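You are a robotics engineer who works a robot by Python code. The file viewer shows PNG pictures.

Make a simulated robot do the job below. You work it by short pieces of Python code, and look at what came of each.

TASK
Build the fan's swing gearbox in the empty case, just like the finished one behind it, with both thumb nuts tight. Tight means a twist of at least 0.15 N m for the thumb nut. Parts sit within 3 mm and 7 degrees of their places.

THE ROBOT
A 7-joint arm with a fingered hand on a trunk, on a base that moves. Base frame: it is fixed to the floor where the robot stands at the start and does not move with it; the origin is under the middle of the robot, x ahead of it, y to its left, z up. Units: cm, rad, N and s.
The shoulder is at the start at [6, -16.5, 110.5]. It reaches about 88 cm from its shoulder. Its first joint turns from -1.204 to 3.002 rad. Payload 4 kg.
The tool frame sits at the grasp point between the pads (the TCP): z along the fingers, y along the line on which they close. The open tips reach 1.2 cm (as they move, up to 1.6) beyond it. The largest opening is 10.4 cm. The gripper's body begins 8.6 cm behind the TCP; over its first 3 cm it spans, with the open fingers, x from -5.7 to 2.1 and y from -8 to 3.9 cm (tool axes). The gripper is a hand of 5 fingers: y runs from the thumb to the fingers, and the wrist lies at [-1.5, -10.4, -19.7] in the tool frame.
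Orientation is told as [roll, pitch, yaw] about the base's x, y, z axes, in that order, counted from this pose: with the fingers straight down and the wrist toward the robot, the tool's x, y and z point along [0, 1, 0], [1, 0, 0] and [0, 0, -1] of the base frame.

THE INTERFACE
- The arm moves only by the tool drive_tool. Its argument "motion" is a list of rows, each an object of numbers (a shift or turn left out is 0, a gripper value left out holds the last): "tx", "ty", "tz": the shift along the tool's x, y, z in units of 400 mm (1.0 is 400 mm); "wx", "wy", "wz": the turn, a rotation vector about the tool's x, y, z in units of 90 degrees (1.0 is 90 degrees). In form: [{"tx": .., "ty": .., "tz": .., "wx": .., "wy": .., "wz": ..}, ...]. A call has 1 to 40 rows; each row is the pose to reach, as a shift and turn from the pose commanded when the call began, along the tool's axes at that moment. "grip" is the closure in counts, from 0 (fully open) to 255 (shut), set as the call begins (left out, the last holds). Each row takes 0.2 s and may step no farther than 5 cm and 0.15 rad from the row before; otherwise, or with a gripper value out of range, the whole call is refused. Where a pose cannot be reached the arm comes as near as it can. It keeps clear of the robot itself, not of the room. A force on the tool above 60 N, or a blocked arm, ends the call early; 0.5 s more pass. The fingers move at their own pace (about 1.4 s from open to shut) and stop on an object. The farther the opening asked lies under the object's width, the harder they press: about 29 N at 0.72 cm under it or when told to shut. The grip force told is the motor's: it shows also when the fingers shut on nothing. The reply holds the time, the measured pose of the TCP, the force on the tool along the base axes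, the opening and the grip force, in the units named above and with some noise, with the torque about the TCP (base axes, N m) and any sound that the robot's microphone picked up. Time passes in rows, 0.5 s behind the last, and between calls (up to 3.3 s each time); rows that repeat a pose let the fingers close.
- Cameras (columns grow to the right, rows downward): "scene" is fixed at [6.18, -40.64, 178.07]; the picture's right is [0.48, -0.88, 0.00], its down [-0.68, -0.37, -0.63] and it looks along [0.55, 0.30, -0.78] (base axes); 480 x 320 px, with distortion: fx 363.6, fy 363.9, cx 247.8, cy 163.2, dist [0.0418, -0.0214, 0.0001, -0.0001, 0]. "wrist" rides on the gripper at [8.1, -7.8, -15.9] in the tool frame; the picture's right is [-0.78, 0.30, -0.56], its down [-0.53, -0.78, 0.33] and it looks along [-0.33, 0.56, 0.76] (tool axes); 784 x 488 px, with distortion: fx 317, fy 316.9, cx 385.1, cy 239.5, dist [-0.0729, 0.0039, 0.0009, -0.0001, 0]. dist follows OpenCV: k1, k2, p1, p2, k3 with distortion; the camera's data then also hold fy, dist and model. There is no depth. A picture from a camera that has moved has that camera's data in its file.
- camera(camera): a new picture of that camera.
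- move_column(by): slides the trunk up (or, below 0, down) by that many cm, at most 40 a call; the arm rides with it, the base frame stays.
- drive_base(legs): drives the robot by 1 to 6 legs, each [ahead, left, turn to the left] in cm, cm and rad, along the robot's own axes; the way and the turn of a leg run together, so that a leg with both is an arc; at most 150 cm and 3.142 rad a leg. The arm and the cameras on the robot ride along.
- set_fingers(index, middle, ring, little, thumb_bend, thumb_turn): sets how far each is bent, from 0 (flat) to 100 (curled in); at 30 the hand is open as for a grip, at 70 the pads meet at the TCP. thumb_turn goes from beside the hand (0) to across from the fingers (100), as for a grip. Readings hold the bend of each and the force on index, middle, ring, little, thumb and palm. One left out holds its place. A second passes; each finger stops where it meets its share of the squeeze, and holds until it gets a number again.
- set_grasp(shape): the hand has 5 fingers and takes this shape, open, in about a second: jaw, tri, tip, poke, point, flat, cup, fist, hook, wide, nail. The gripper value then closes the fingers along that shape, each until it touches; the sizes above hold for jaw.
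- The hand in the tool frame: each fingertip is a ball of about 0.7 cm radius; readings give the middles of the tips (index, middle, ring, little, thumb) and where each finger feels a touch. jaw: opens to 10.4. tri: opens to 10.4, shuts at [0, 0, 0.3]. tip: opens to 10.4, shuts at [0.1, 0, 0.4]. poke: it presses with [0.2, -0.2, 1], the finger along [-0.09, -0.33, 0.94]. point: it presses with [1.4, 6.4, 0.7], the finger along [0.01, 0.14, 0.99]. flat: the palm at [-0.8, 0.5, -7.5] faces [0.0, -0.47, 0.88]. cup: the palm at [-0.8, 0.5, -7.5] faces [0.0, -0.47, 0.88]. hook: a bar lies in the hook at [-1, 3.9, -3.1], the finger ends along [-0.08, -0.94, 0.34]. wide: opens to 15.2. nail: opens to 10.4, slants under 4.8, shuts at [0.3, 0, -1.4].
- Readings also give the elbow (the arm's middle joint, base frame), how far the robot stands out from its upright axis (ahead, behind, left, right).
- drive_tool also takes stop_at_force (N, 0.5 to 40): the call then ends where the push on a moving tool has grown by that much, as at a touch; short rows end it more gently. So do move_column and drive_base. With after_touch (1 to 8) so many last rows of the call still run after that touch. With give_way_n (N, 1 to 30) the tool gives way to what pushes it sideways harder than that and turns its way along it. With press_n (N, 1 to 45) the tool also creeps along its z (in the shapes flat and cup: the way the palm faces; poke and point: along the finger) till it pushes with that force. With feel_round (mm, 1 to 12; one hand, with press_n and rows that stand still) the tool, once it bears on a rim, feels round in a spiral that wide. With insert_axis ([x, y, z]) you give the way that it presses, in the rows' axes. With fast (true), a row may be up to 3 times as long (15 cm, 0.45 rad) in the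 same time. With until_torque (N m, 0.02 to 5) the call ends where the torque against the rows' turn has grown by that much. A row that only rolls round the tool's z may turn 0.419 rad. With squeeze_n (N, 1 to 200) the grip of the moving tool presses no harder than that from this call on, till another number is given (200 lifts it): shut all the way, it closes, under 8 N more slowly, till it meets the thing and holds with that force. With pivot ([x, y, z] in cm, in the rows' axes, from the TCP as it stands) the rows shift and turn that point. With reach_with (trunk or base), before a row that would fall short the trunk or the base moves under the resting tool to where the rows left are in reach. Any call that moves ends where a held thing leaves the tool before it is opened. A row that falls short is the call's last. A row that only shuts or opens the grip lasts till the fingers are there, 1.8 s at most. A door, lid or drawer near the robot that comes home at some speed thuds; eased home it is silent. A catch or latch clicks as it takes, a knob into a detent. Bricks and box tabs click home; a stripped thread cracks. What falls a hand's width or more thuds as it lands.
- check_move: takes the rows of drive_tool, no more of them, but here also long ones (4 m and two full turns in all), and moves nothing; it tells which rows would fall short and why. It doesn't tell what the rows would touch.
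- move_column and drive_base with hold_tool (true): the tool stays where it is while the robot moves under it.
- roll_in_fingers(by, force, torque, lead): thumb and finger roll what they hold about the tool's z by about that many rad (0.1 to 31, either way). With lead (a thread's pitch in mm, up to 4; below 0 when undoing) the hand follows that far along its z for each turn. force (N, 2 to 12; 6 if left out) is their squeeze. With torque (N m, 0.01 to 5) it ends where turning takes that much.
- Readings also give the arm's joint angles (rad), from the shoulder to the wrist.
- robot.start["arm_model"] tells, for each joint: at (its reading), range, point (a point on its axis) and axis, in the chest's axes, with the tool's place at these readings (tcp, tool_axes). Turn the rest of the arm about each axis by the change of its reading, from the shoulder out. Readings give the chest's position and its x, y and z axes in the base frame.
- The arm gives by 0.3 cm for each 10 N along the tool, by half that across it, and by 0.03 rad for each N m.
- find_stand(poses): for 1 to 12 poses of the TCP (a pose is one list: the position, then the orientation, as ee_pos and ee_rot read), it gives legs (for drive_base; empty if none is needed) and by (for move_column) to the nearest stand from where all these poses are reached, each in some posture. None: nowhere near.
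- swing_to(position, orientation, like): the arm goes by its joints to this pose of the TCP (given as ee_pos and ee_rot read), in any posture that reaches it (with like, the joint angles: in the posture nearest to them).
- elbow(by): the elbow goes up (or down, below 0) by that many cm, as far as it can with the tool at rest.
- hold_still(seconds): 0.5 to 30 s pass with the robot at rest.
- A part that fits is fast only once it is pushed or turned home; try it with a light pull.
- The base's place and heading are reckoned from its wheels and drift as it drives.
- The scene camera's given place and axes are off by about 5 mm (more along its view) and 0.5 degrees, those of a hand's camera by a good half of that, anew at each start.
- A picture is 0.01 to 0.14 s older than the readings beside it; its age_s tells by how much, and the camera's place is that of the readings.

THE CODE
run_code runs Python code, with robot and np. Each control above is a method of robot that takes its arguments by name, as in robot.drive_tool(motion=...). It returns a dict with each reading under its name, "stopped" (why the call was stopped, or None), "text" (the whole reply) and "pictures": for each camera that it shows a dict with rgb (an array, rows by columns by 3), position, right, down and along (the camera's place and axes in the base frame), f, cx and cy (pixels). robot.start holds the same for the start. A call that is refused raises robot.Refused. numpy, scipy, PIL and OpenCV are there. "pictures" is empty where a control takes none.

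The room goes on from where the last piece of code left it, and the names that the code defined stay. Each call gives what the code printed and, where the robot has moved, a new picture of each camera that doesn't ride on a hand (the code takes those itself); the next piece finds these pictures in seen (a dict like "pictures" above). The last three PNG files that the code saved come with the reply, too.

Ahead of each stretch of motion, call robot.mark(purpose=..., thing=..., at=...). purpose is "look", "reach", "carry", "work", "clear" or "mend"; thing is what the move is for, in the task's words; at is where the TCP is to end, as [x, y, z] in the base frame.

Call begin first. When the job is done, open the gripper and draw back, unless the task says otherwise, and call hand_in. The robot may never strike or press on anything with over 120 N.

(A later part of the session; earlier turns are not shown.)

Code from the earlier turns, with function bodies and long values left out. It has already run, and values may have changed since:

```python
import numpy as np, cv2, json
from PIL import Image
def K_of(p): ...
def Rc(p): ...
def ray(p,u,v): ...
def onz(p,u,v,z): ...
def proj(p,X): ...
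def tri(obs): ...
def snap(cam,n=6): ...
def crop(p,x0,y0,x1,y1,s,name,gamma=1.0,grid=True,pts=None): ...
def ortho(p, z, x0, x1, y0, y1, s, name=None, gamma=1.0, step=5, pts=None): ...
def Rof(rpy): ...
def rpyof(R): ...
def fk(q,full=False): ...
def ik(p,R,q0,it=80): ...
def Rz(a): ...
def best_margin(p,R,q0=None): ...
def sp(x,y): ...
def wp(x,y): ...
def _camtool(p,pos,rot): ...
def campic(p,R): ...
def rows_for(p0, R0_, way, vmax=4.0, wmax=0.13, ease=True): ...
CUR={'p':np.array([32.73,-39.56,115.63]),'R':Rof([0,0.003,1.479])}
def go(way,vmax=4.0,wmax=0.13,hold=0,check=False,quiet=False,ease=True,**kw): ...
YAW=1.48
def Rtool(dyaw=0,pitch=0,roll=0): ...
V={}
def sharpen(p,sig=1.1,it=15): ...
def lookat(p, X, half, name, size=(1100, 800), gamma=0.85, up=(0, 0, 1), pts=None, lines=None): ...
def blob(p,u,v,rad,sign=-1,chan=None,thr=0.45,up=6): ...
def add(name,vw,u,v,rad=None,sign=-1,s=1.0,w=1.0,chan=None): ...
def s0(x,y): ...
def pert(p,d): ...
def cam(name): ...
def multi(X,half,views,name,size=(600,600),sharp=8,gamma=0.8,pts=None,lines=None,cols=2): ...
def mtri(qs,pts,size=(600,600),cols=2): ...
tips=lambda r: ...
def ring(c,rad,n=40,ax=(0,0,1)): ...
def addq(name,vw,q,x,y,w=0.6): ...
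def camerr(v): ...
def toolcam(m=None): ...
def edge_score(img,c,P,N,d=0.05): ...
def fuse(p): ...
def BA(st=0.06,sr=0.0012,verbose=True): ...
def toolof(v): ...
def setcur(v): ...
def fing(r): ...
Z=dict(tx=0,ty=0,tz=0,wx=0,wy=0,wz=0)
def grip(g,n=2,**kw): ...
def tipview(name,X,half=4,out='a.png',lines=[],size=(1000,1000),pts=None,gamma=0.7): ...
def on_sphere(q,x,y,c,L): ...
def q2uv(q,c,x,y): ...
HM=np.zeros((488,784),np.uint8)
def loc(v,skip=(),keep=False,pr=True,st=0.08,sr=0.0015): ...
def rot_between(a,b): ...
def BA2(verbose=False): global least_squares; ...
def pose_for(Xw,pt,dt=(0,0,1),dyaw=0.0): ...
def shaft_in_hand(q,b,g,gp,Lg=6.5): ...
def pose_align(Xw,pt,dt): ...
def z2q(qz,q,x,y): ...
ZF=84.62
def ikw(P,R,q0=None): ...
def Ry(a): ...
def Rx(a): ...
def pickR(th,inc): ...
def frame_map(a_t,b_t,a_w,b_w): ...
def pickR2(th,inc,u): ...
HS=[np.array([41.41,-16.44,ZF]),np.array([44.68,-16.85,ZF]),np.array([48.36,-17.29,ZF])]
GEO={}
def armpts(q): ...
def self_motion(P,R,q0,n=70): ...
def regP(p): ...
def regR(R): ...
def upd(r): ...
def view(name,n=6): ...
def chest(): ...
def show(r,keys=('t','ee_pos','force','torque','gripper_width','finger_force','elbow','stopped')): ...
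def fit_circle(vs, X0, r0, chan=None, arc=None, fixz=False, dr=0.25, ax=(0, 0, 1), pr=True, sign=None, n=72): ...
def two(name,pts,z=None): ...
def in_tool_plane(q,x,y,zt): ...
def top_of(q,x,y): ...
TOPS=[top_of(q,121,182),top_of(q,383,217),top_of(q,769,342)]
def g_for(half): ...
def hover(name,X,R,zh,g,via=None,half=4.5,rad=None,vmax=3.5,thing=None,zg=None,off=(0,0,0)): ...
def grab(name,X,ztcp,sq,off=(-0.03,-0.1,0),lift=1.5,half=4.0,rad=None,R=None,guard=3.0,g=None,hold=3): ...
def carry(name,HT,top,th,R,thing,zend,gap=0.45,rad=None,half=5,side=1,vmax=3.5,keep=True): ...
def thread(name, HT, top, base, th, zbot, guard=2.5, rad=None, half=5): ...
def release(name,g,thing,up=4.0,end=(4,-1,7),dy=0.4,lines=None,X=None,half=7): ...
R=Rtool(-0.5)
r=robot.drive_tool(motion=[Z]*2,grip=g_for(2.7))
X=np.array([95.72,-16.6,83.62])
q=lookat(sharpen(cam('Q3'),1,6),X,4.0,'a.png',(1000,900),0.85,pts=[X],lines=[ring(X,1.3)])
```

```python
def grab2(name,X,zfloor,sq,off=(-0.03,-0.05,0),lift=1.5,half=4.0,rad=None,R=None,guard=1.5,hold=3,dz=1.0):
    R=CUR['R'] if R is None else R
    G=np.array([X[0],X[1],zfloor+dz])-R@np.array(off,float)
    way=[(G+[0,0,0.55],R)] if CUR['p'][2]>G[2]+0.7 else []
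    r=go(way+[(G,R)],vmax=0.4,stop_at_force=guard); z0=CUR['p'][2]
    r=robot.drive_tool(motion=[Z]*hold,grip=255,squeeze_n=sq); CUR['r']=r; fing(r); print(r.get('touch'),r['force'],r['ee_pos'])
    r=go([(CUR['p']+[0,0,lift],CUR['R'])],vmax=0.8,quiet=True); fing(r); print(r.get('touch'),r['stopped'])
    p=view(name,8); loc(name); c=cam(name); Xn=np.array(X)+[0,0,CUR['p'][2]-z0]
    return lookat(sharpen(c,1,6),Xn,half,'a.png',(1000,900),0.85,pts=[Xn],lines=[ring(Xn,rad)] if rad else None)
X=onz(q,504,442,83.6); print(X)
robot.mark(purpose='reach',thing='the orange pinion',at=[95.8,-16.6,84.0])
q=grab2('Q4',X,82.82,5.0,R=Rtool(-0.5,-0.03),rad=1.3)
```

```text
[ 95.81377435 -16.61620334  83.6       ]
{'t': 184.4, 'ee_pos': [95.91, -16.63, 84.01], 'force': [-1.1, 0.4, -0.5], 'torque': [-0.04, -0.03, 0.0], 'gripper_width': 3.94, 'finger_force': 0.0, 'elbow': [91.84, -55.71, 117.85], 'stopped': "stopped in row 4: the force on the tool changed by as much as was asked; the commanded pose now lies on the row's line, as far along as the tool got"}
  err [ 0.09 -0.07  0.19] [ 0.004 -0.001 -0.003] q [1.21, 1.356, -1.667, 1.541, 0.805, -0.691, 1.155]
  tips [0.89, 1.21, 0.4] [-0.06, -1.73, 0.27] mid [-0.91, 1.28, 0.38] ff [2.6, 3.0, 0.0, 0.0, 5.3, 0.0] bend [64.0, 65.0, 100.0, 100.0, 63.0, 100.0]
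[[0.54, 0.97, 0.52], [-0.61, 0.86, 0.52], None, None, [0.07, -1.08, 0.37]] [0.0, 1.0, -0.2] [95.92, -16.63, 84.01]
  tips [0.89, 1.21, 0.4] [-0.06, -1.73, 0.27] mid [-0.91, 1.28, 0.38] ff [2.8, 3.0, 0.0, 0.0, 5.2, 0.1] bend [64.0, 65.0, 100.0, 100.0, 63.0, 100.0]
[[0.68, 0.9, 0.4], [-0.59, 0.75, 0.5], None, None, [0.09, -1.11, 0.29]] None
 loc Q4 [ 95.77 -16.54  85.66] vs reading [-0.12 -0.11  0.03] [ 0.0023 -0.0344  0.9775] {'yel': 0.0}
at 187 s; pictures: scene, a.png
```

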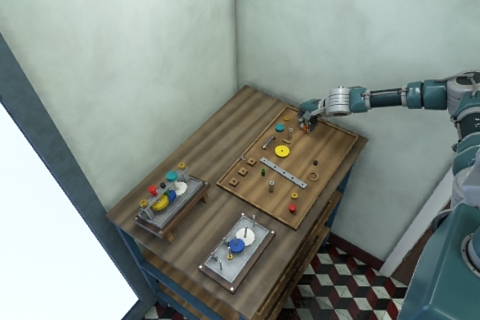

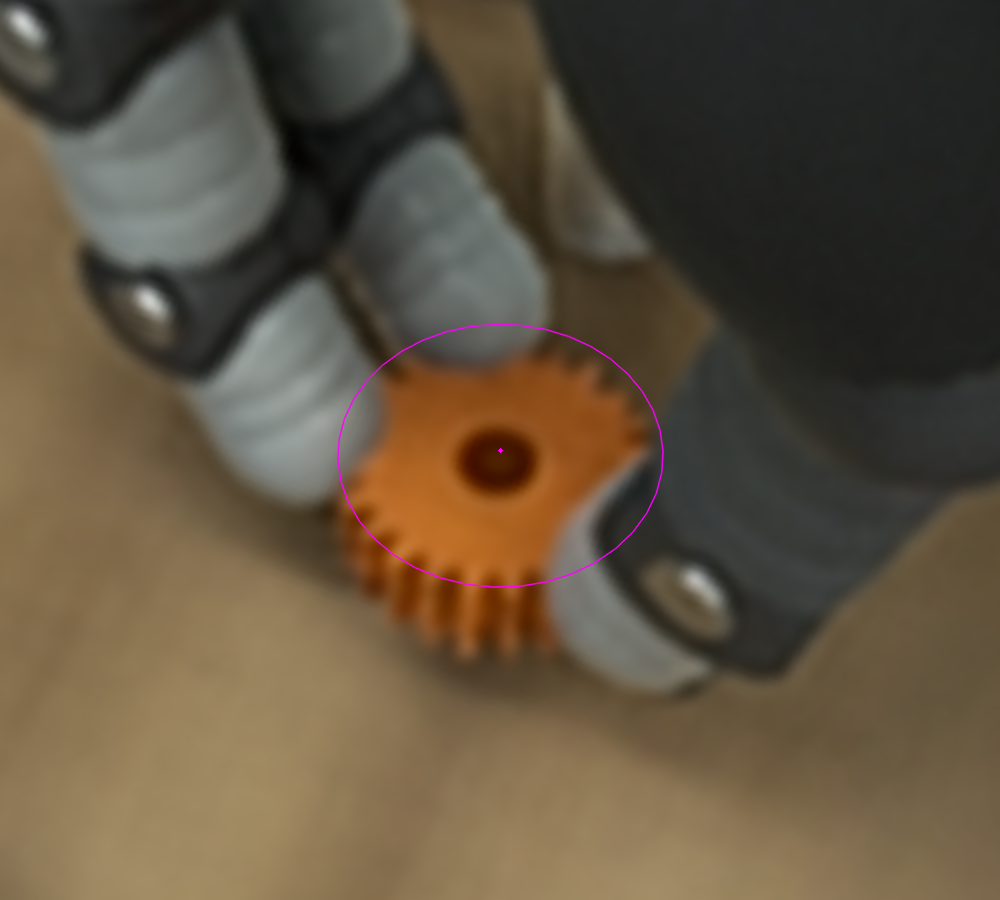

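```python
HT=in_tool_plane(q,497,460,0.4); print(HT)
CUR['thing']='the orange pinion'
q=carry('R1',HT,TOPS[0],0.8,Rtool(0.55,-0.03),'the orange pinion',88.4,rad=1.3,half=4.5)
```

```text
[ 0.01093962 -0.10676879  0.4       ]
{'t': 191.5, 'ee_pos': [41.56, -16.44, 92.34], 'force': [0.1, -0.3, -0.2], 'torque': [0.0, -0.01, 0.01], 'gripper_width': 1.3, 'finger_force': 5.0, 'elbow': [78.28, -34.22, 114.56], 'stopped': None}
  err [ 0.15  0.07 -0.19] [-0.004 -0.001 -0.003] q [1.351, 0.599, -1.618, 2.046, 0.752, -1.122, 1.063]
  tips [0.89, 1.21, 0.4] [-0.06, -1.73, 0.27] mid [-0.91, 1.28, 0.38] ff [2.6, 3.0, 0.0, 0.0, 5.0, 0.0] bend [65.0, 65.0, 100.0, 100.0, 63.0, 100.0]
[[0.6, 0.95, 0.35], [-0.6, 0.8, 0.48], None, None, [0.13, -1.11, 0.38]]
 loc R1 [ 41.55 -16.45  92.34] vs reading [-0.01 -0.01  0.  ] [ 0.0024 -0.0277  2.0302] {'cFL': 0.1, 'mFL': 0.2, 's1b': 0.2, 's2b': 0.1}
hole top [ 41.58 -16.54  91.94] target [ 41.45 -16.6   90.78]
at 191 s; pictures: scene, a.png
```

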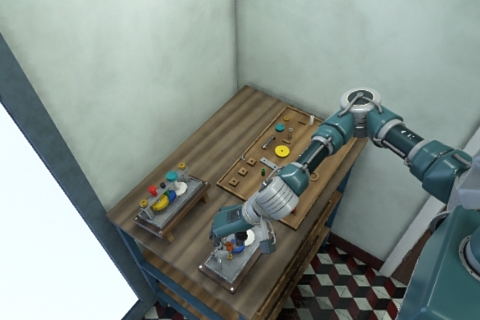

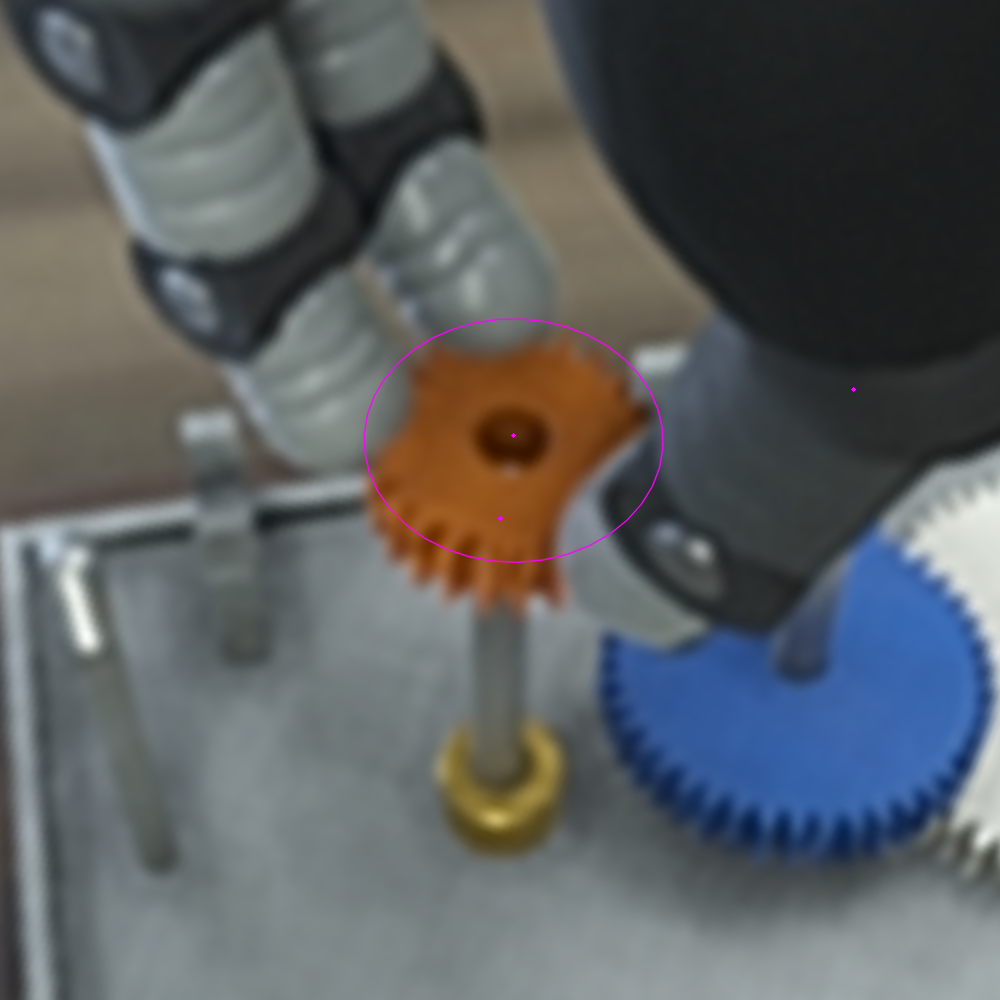

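```python
HT=in_tool_plane(q,512,437,0.4); print(HT)
q=thread('R2',HT,TOPS[0],HS[0],0.8,86.6,guard=2.5,rad=1.3,half=5)
```

```text
[ 0.02950157 -0.11171567  0.4       ]
{'t': 194.8, 'ee_pos': [41.54, -16.34, 87.87], 'force': [0.2, 0.8, 0.7], 'torque': [0.03, 0.0, -0.01], 'gripper_width': 1.3, 'finger_force': 5.2, 'elbow': [77.89, -34.51, 111.88], 'stopped': None}
  err [ 0.15 -0.    0.07] [-0.001 -0.002 -0.003] q [1.267, 0.581, -1.663, 1.988, 0.641, -1.058, 1.084]
  tips [0.89, 1.21, 0.4] [-0.06, -1.73, 0.27] mid [-0.91, 1.28, 0.38] ff [2.6, 2.9, 0.1, 0.0, 4.9, 0.0] bend [65.0, 65.0, 100.0, 100.0, 63.0, 100.0]
 loc R2 [ 41.4  -16.35  87.81] vs reading [-0.14 -0.01 -0.06] [ 0.0024 -0.0258  2.0277] {'cFL': 0.0, 'mFL': 0.0}
hole top [ 41.41 -16.46  87.4 ]
at 195 s; pictures: scene, a.png
```

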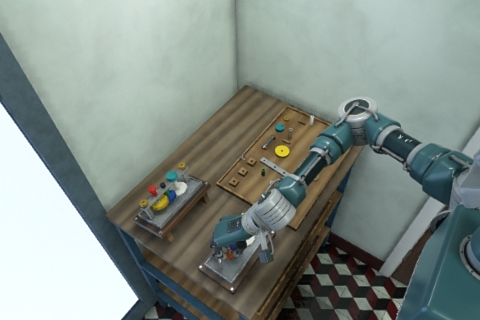

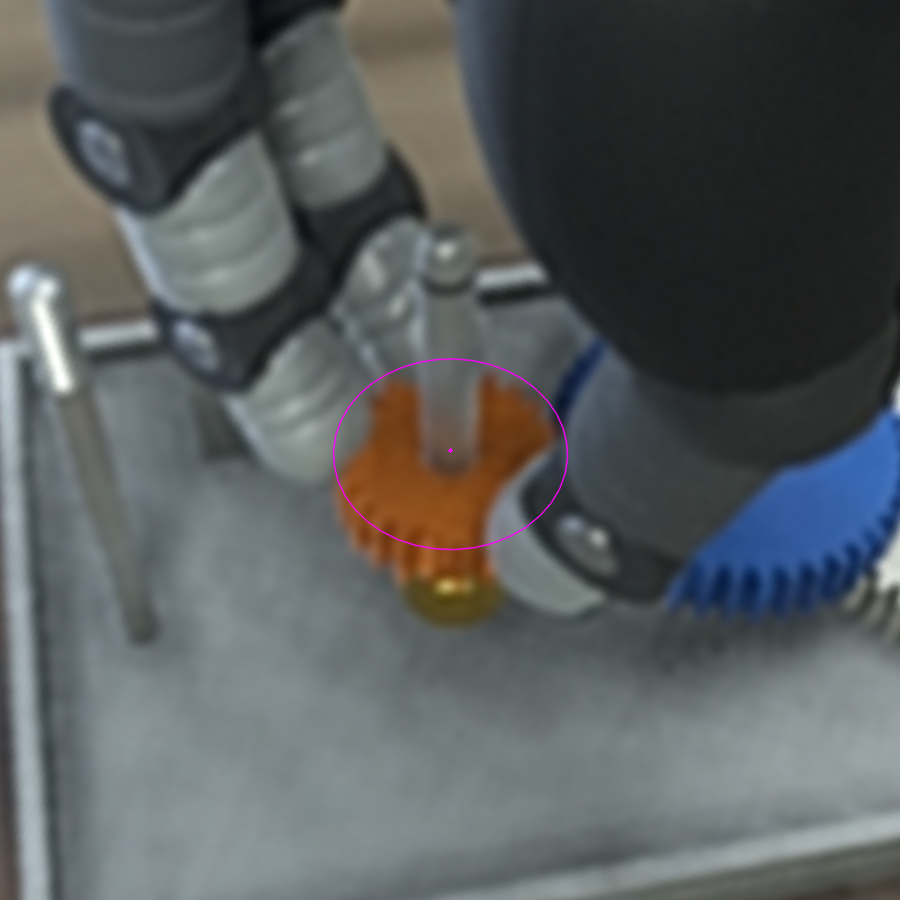

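```python
q=release('R3',g_for(1.95),'the orange pinion',up=4.5,end=(4,-1,6.5),dy=0.2)
```

```text
{'gripper_width': 2.28, 'force': [0.3, 0.7, -0.2], 'stopped': None}
{'t': 198.6, 'ee_pos': [45.32, -17.33, 94.36], 'force': [0.3, 0.3, 0.6], 'torque': [0.02, -0.01, 0.0], 'gripper_width': 2.28, 'finger_force': 0.1, 'elbow': [79.19, -34.95, 115.26], 'stopped': None}
  err [-0.08  0.02  0.05] [0.001 0.    0.006] q [1.346, 0.625, -1.567, 2.131, 0.714, -1.4, 1.358]
 loc R3 [ 45.34 -17.37  94.35] vs reading [ 0.02 -0.04 -0.01] [ 0.0014 -0.0018  1.6875] {'cFL': 0.1, 'cFR': 0.0, 'mFL': 0.2, 'b2': 0.0, 'b3': 0.1}
at 199 s; pictures: scene, a.png
```

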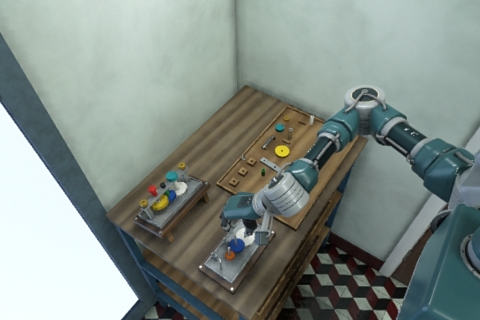

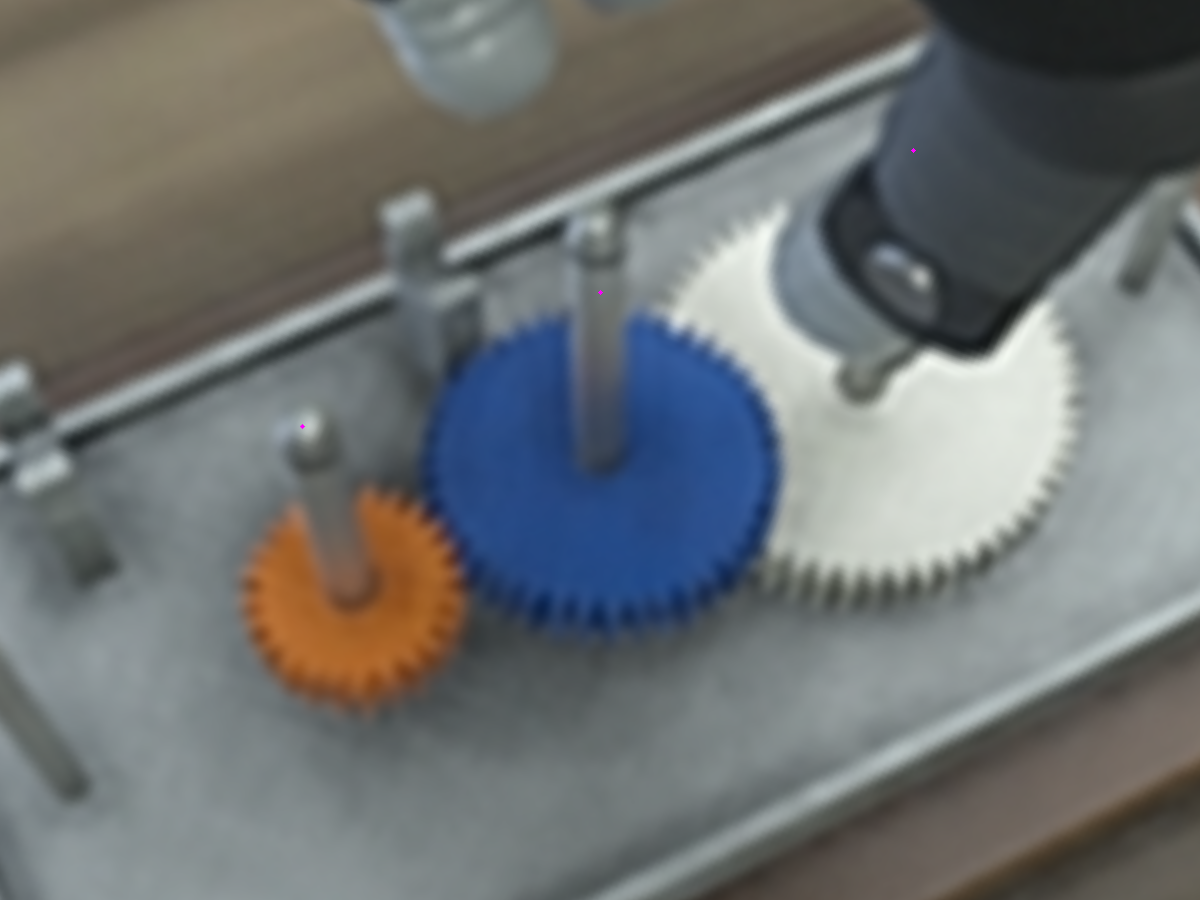

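```python
TOPS[0]=top_of(q,311,436); TOPS[1]=top_of(q,597,232); print(TOPS)
def best_views(X,n=8,mind=5):
    out=[]
    for v in V:
        if v.startswith('S'): continue
        c=cam(v); d=np.array(X)-c['position']; a=d@c['along']
        if a<mind or np.linalg.norm(d)>1.7*a: continue
        u,w=proj(c,np.array(X))[0]
        if 20<u<764 and 20<w<468 and not HM[int(w),int(u)]: out.append((round(float(np.linalg.norm(d)),1),v))
    return sorted(out)[:n]
print(list(V))
print(best_views([84.7,-7,84.2],14))
print(best_views([41.8,-13.4,87],20))
```

```text
[array([ 41.42506611, -16.58672069,  90.78      ]), array([ 45.05850402, -16.24371682,  90.78      ]), array([ 48.76, -17.65,  90.78])]
['A', 'B', 'C', 'W2', 'S', 'D', 'E', 'E2', 'E3', 'S3', 'E4', 'F1', 'F2', 'F3', 'F4', 'S4', 'G1', 'G2', 'G3', 'G4', 'G5', 'G6', 'H1', 'H2', 'H2b', 'H3', 'H4', 'H5', 'H6', 'H7', 'H8', 'H9', 'H10', 'H11', 'I1', 'I2', 'I3', 'I4', 'I5', 'I6', 'J1', 'J2', 'J3', 'J4', 'J5', 'J6', 'S5', 'J7', 'K1', 'S6', 'K2', 'K3', 'K4', 'S7', 'L1', 'M0', 'L2', 'L3', 'L4', 'L5', 'L6', 'L7', 'N1', 'N2', 'N3', 'N4', 'N5', 'S8', 'O1', 'O2', 'P1', 'P2', 'P3', 'Q1', 'Q2', 'Q3', 'Q4', 'R1', 'R2', 'R3']
[(19.7, 'Q3'), (20.4, 'Q2'), (20.4, 'Q4'), (20.8, 'Q1'), (25.8, 'L3'), (26.7, 'L4'), (29.8, 'L2'), (30.7, 'G4'), (30.7, 'G5'), (31.1, 'G3'), (31.2, 'G1'), (31.2, 'G2'), (32.9, 'G6'), (34.8, 'F2')]
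[(20.0, 'H10'), (20.1, 'H9'), (20.7, 'H8'), (20.8, 'K3'), (21.1, 'H5'), (21.2, 'H7'), (21.2, 'K2'), (21.3, 'H3'), (21.3, 'H4'), (21.5, 'H6'), (21.6, 'H2'), (21.6, 'H2b'), (21.6, 'K1'), (22.2, 'H1'), (23.6, 'L6'), (25.0, 'L5'), (25.2, 'N3'), (25.3, 'H11'), (26.1, 'R3'), (26.4, 'P3')]
at 199 s; pictures: none, as the robot has not moved
```

```python
qs=multi([84.7,-7,84.2],5.0,['Q1','Q3','L3','G4'],'a.png',size=(700,600),sharp=6,pts=[np.array([84.7,-7,84.2])])
qb=multi([41.85,-13.38,87],4.5,['R3','P3','H11','L6'],'b.png',size=(700,600),sharp=6,pts=[GEO[k] for k in('bLb','bLf','bRb','bRf')])
```

```text
at 199 s; pictures: a.png, b.png
```

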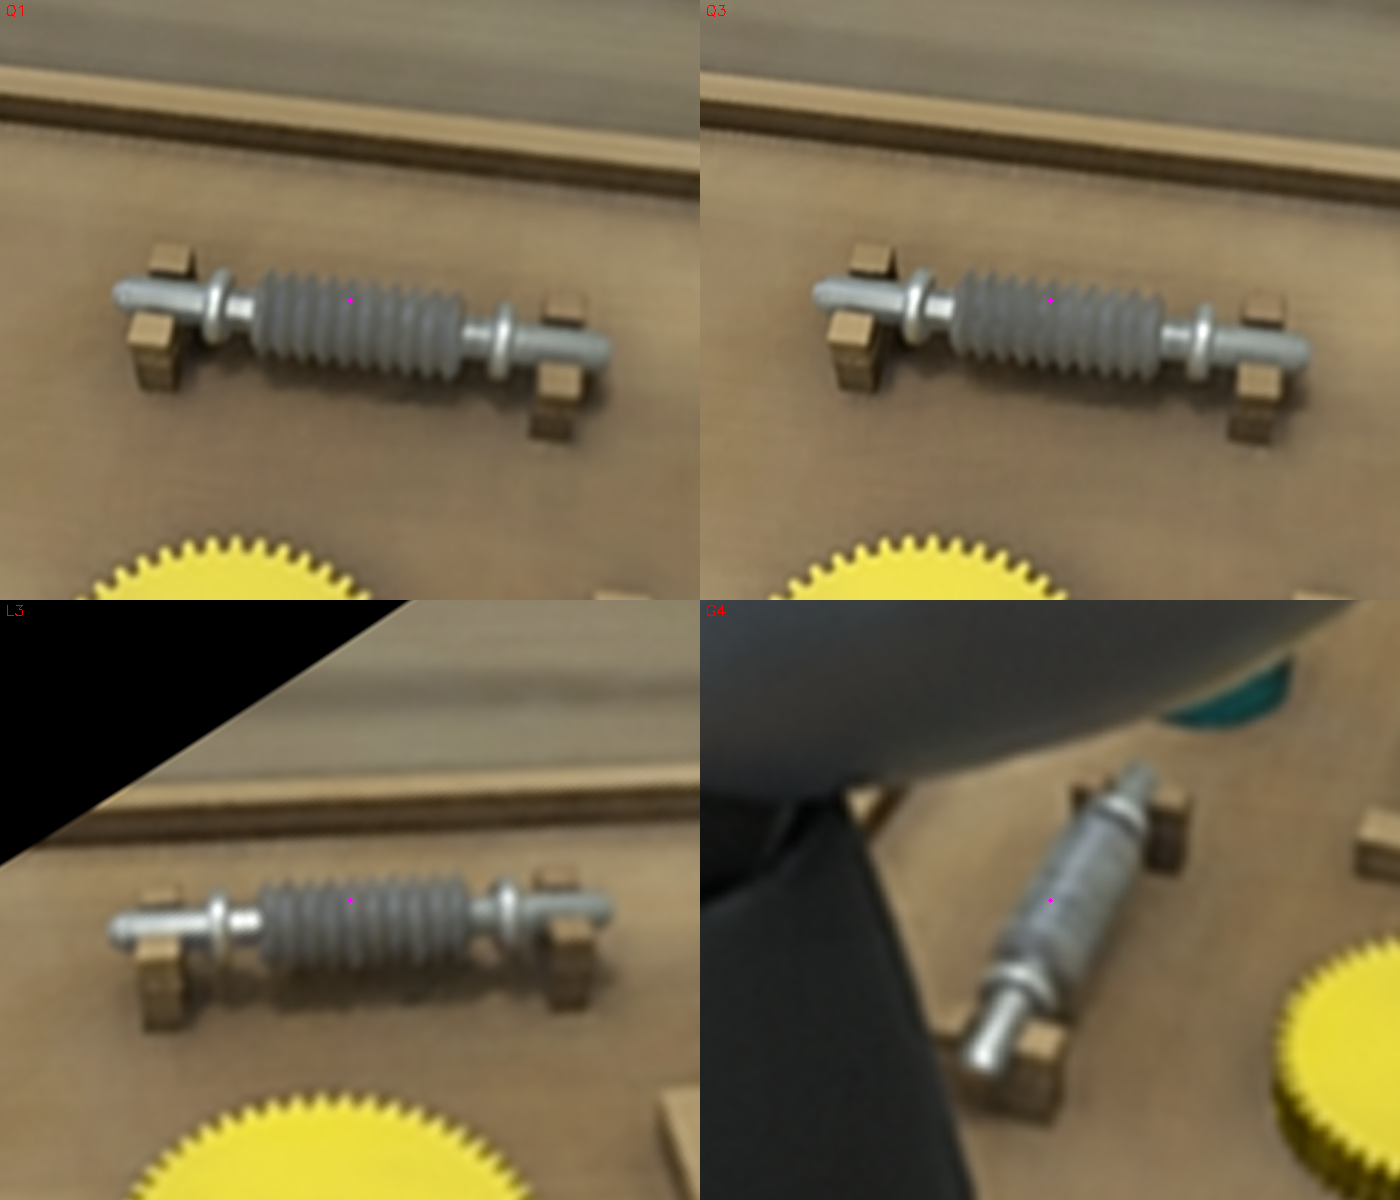

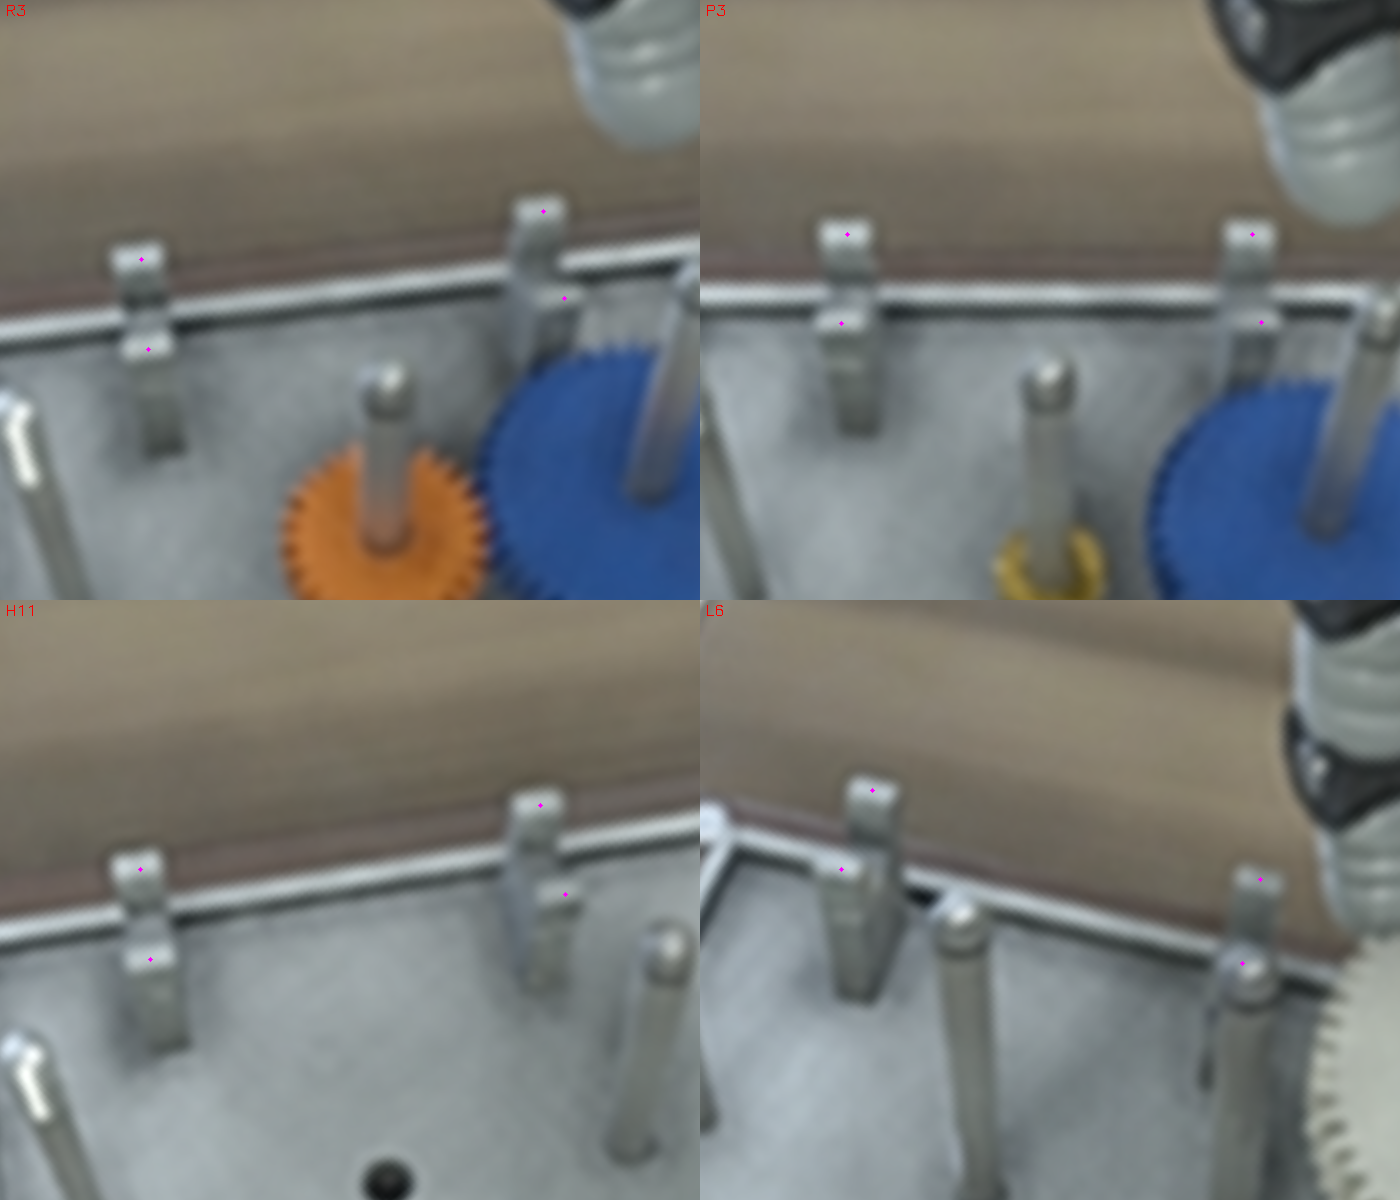

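```python
sz=(700,600)
cl,e1=mtri(qs,[(219,305),(919,305),(219,922),(1024,986)],sz); cr,e2=mtri(qs,[(503,342),(1203,342),(508,908),(1122,812)],sz)
print(cl,e1,cr,e2,np.linalg.norm(cl-cr)); WC=(cl+cr)/2; WD=(cr-cl)/np.linalg.norm(cr-cl); print(WC,WD,np.arctan2(WD[1],WD[0]))
P={'Lb':[(138,256),(846,234),(137,867),(873,790)],'Lf':[(147,348),(841,322),(150,958),(838,869)],'Rb':[(540,211),(1249,234),(538,803),(1259,882)],'Rf':[(557,299),(1256,322),(558,895)]}
for k,v in P.items():
    print(k,mtri(qb,v,sz), [np.round(onz(qb[list(qb)[i]],x%700,y%600,87.55)[:2],2) for i,(x,y) in enumerate(v)])
print(best_views([41.8,-13.4,87],60)[20:])
```

```text
[82.82514427 -7.09928908 84.15800148] 2.4 [86.86675112 -7.63898972 84.23092261] 3.3 4.078134401618357
[84.84594769 -7.3691394  84.19446205] [ 0.99104307 -0.13234008  0.017881  ] -0.13275080781822793
Lb (array([ 39.33709151, -12.38066506,  87.53714014]), np.float64(1.7)) [array([ 39.34, -12.36]), array([ 39.34, -12.41]), array([ 39.33, -12.4 ]), array([ 39.34, -12.39])]
Lf (array([ 39.16916448, -13.61991515,  87.41393517]), np.float64(1.4)) [array([ 39.16, -13.69]), array([ 39.18, -13.7 ]), array([ 39.17, -13.67]), array([ 39.19, -13.74])]
Rb (array([ 44.47967695, -13.01478348,  87.49664106]), np.float64(1.7)) [array([ 44.47, -13.04]), array([ 44.46, -13.05]), array([ 44.49, -13.02]), array([ 44.46, -13.08])]
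Rf (array([ 44.33715841, -14.2526908 ,  87.37479207]), np.float64(0.9)) [array([ 44.28, -14.34]), array([ 44.32, -14.34]), array([ 44.29, -14.34])]
[(26.5, 'I6'), (28.0, 'N5'), (28.7, 'L7'), (29.6, 'K4'), (31.0, 'M0'), (32.6, 'A'), (57.7, 'W2')]
at 199 s; pictures: none, as the robot has not moved
```

```python
def toolplane(v,x0,name,y0=-9,y1=7,z0=-13,z1=2.5,s=55):
    p=V[v]; c=cam(v); setcur_backup=dict(CUR); setcur(v); P0=CUR['p'].copy(); R0=CUR['R'].copy(); CUR.update(setcur_backup)
    ys=y0+np.arange(int((y1-y0)*s))/s; zs=z0+np.arange(int((z1-z0)*s))/s
    Y,Zz=np.meshgrid(ys,zs); Pt=np.stack([np.full(Y.size,x0),Y.ravel(),Zz.ravel()],1); uv=proj(c,P0+Pt@R0.T).astype(np.float32)
    o=cv2.remap(np.asarray(p['rgb'],np.float32),uv[:,0].reshape(Y.shape),uv[:,1].reshape(Y.shape),cv2.INTER_CUBIC)
    o=(255*(np.clip(o,0,255)/255)**0.6).astype(np.uint8).copy()
    for y in range(int(y0),int(y1)+1):
        cv2.line(o,(int((y-y0)*s),0),(int((y-y0)*s),o.shape[0]),(255,0,255) if y==0 else (90,0,90),1); cv2.putText(o,str(y),(int((y-y0)*s)+2,12),cv2.FONT_HERSHEY_SIMPLEX,0.4,(255,255,0),1)
    for z in range(int(z0),int(z1)+1):
        cv2.line(o,(0,int((z-z0)*s)),(o.shape[1],int((z-z0)*s)),(255,0,255) if z==0 else (90,0,90),1); cv2.putText(o,str(z),(2,int((z-z0)*s)-2),cv2.FONT_HERSHEY_SIMPLEX,0.4,(255,255,0),1)
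    Image.fromarray(o).save(name)
toolplane('P1',0.0,'a.png'); toolplane('P1',0.9,'b.png')
Image.fromarray((255*(V['P1']['rgb']/255)**0.6).astype(np.uint8)).resize((1176,732)).save('c.png'); print(CUR['p'])
```

```text
[ 45.33955507 -17.36786093  94.34762177]
at 199 s; pictures: a.png, b.png, c.png
```

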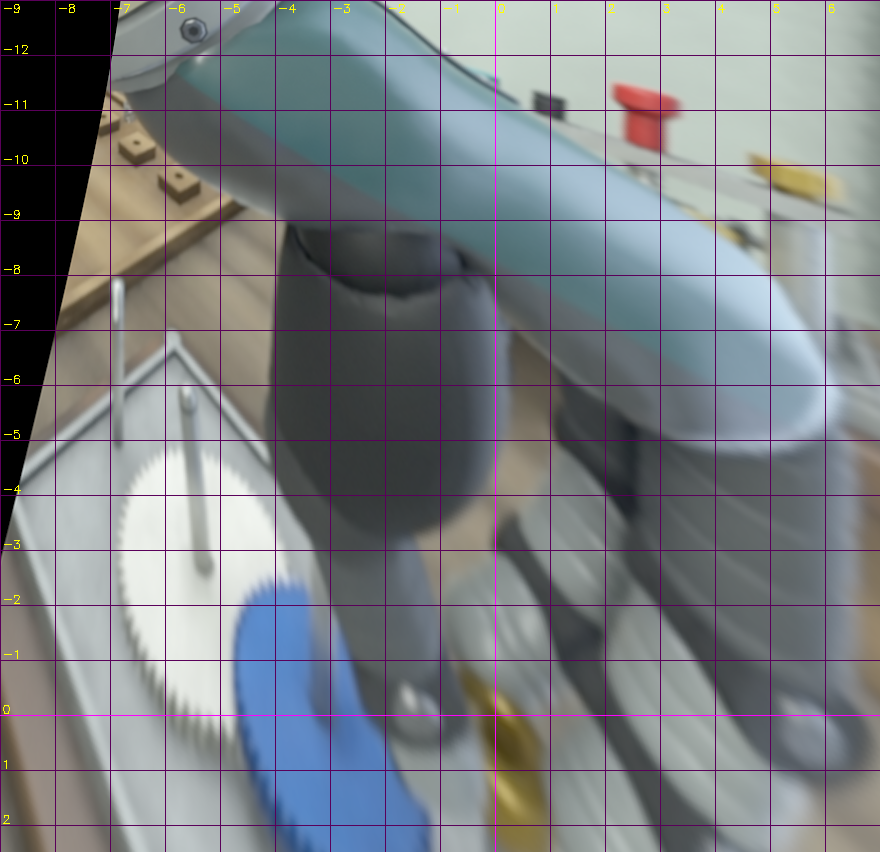

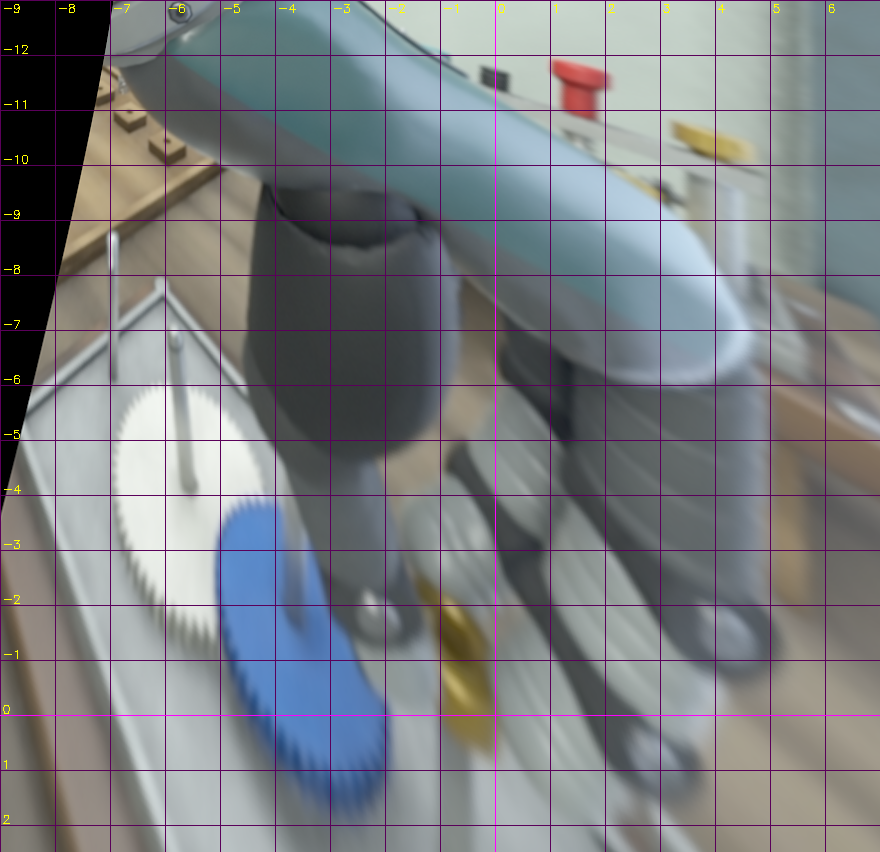

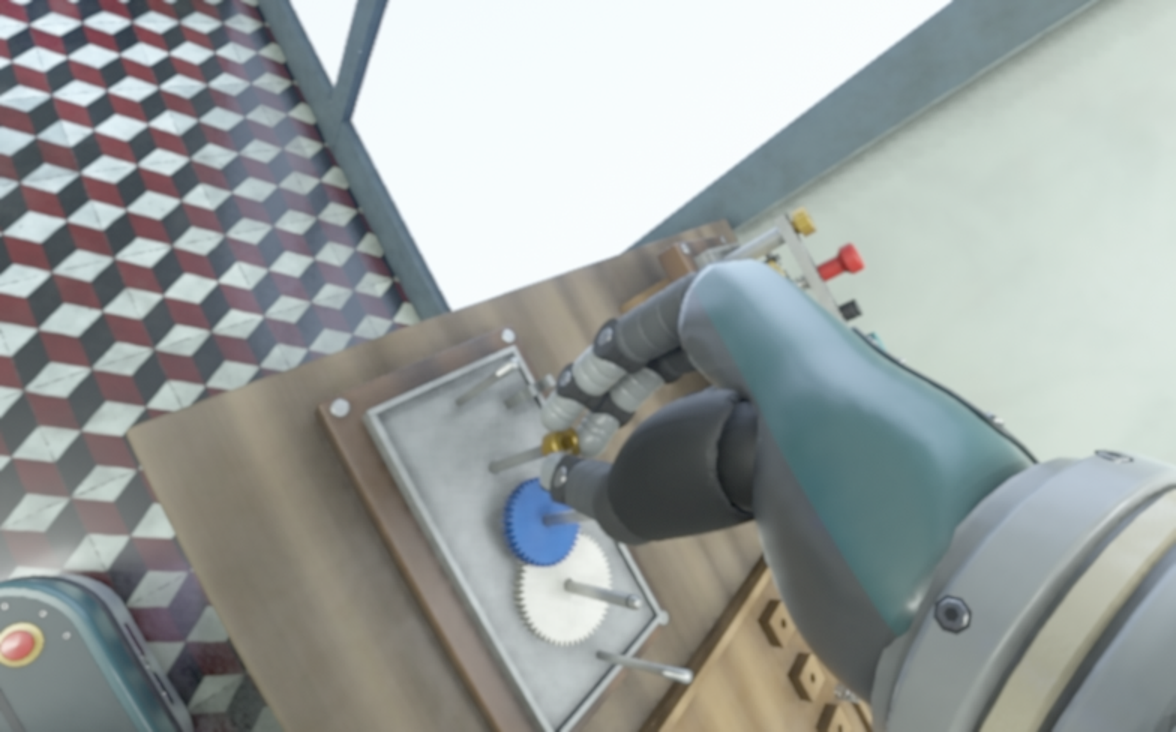

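```python
BC=np.array([41.825,-13.31,ZF+2.2]); AZ=-0.125
print(ikw(BC+[0,0,0.3],Rtool(np.pi/2+AZ-YAW,0.35)))
R=Rtool(np.pi/2-0.133-YAW,0.08)
q=hover('T1',WC,R,86.6,g_for(1.85),via=[(np.array([62,-14,94.3]),Rtool(0.05,0.03))],thing='the worm',zg=84.5,vmax=4.0,half=5)
```

```text
(np.float64(0.7052897085084955), array([ 1.422941  ,  0.35269967, -1.7379527 ,  1.62126348,  1.11874549, -1.30184029,  1.39892205]))
{'t': 201.8, 'ee_pos': [85.1, -7.66, 86.71], 'force': [-0.3, -0.5, 0.2], 'torque': [-0.01, -0.03, 0.03], 'gripper_width': 2.11, 'finger_force': 0.1, 'elbow': [89.16, -47.25, 116.02], 'stopped': None}
  err [ 0.25 -0.29  0.11] [ 0.    -0.005 -0.002] q [1.264, 1.1, -1.548, 1.389, 1.203, -0.778, 0.487]
  tips [0.94, 1.83, 0.38] [-0.04, -1.94, 0.27] mid [-0.93, 1.84, 0.45] ff [0.1, 0.0, 0.1, 0.0, 0.0, 0.1] bend [61.0, 61.0, 95.0, 96.0, 62.0, 100.0]
 loc T1 [84.83 -7.67 86.69] vs reading [-0.27 -0.01 -0.02] [-0.0044  0.078   1.4367] {'b1': 0.1, 'b2': 0.2, 'b3': 0.2, 'yel': 0.0, 's1b': 0.2, 's2b': 0.4, 's3b': 1.0}
at 202 s; pictures: scene, a.png
```

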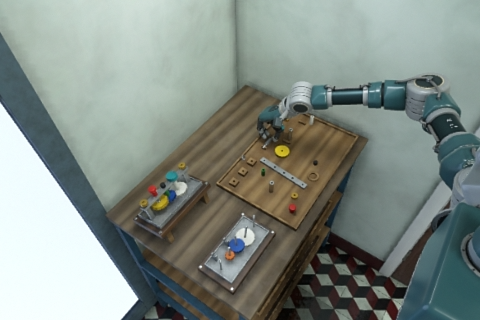

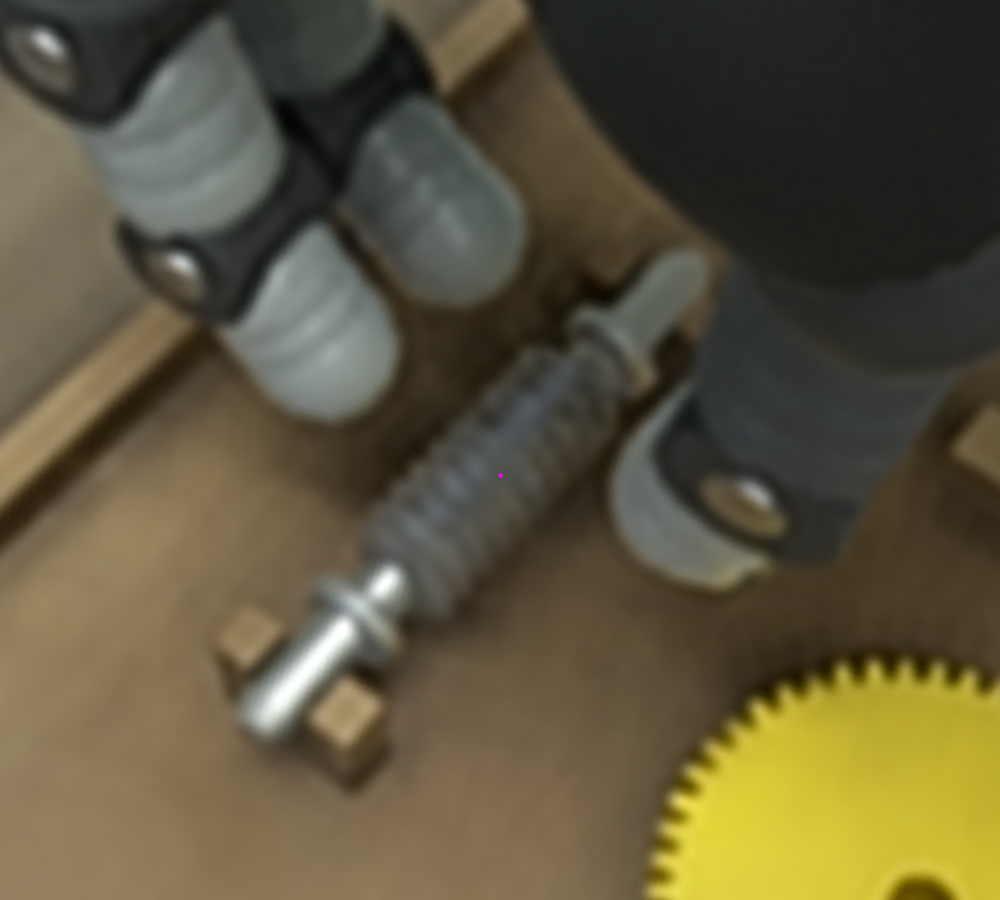

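```python
def wormlines(C,D):
    L=[ring(C+D*s,r,ax=D) for s,r in[(-2.15,0.55),(-1.95,0.55),(1.95,0.55),(2.15,0.55),(-1.45,0.6),(1.45,0.6),(-3.2,0.3),(3.2,0.3)]]
    return L+[np.array([C-D*3.5,C+D*3.5])]
WD=np.array([np.cos(-0.133),np.sin(-0.133),0]); WC=np.array([84.82,-7.37,84.2])
qs=multi(WC,4.5,['T1','Q3'],'a.png',size=(900,800),sharp=6,lines=wormlines(WC,WD))
```

```text
at 202 s; pictures: a.png
```

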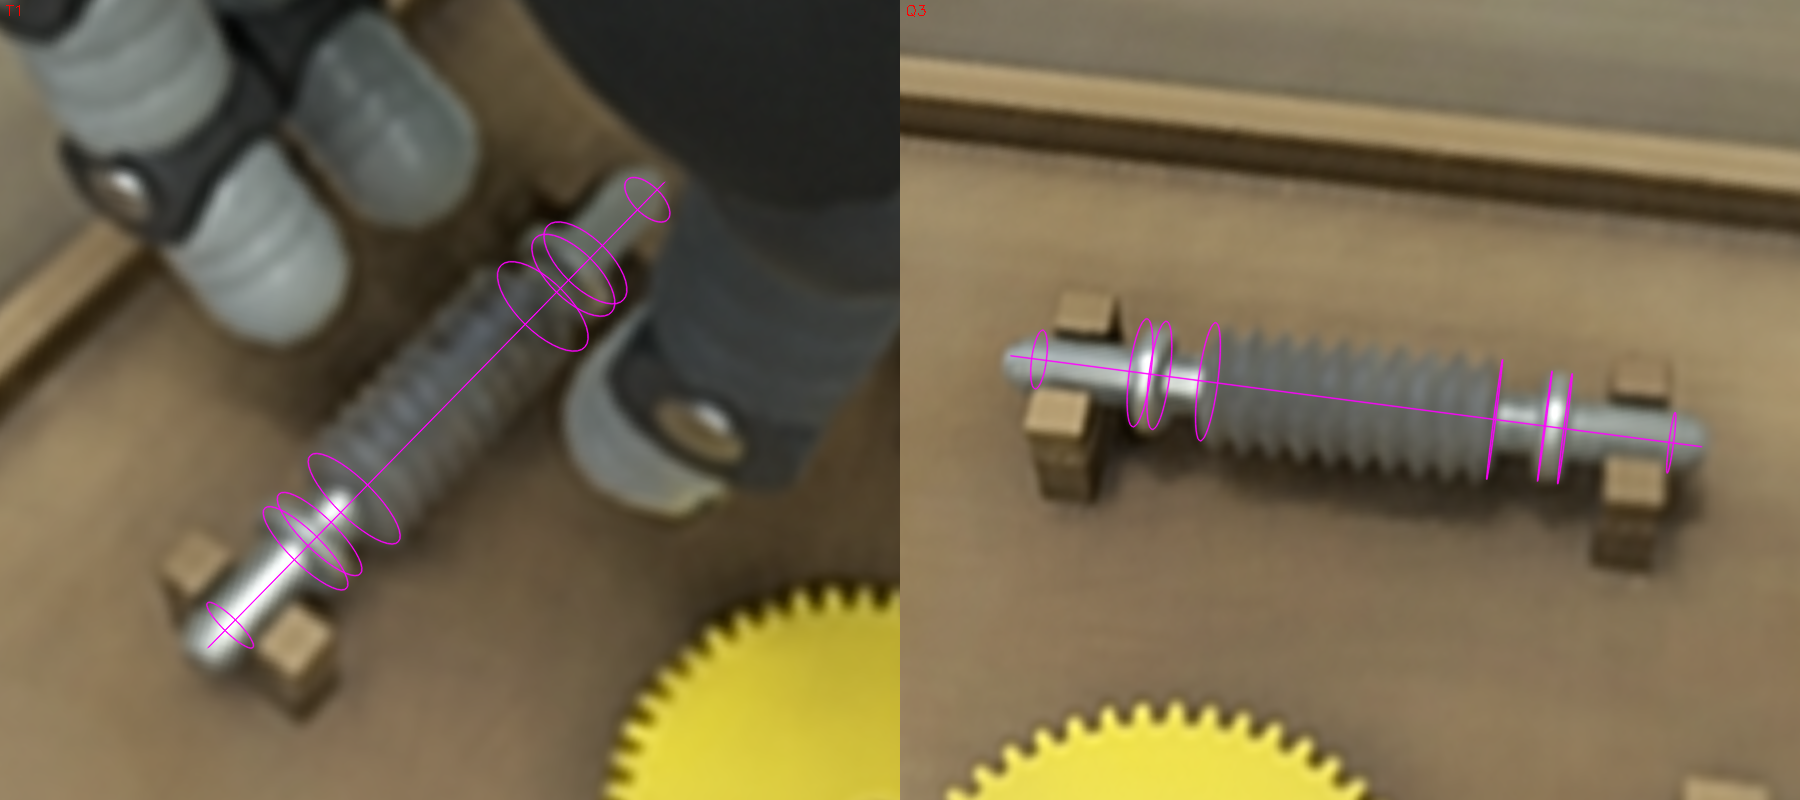

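```python
WD=np.array([np.cos(-0.11),np.sin(-0.11),0]); WC=np.array([84.84,-7.33,84.17])
R=Rtool(np.pi/2-0.11-YAW,0.03)
CUR['thing']='the worm'
q=grab('T2',WC,84.42,6.0,off=(0,-0.03,0),lift=2.0,half=4.5,R=R)
Cw=CUR['p']+CUR['R']@np.array([0,-0.03,0.28]); Dw=-CUR['R'][:,0]
q=lookat(sharpen(cam('T2'),1,6),Cw,4.5,'a.png',(1000,900),0.85,lines=wormlines(Cw,Dw))
```

```text
{'t': 203.9, 'ee_pos': [85.02, -7.27, 84.37], 'force': [0.1, 0.7, 0.5], 'torque': [-0.01, 0.0, -0.02], 'gripper_width': 2.11, 'finger_force': 0.0, 'elbow': [89.04, -47.41, 115.04], 'stopped': None}
  err [ 0.18  0.03 -0.05] [-0.008  0.004 -0.003] q [1.208, 1.089, -1.546, 1.361, 1.183, -0.677, 0.476]
  tips [0.87, 0.96, 0.51] [0.0, -1.22, 0.26] mid [-0.91, 1.08, 0.36] ff [4.2, 4.0, 0.0, 0.1, 4.8, 0.0] bend [66.0, 67.0, 99.0, 100.0, 66.0, 100.0]
[[0.91, 0.6, 0.45], [-0.84, 0.45, 0.46], None, None, [-0.01, -0.56, 0.3]]
  tips [0.89, 0.37, 0.4] [-0.04, -0.7, 0.29] mid [-0.91, 0.41, 0.46] ff [0.0, 0.0, 0.0, 0.1, 0.0, 0.0] bend [70.0, 71.0, 95.0, 97.0, 70.0, 100.0]
None stopped in row 4: the held thing left the tool; the commanded pose is now the measured one
 loc T2 [84.89 -7.29 86.2 ] vs reading [-0.19 -0.04  0.05] [-0.0016  0.0313  1.459 ] {'b1': 0.1, 'b2': 0.3, 'b3': 0.2, 'yel': 0.1, 's1b': 0.2, 's2b': 0.5, 's3b': 0.6}
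at 207 s; pictures: scene, a.png
```

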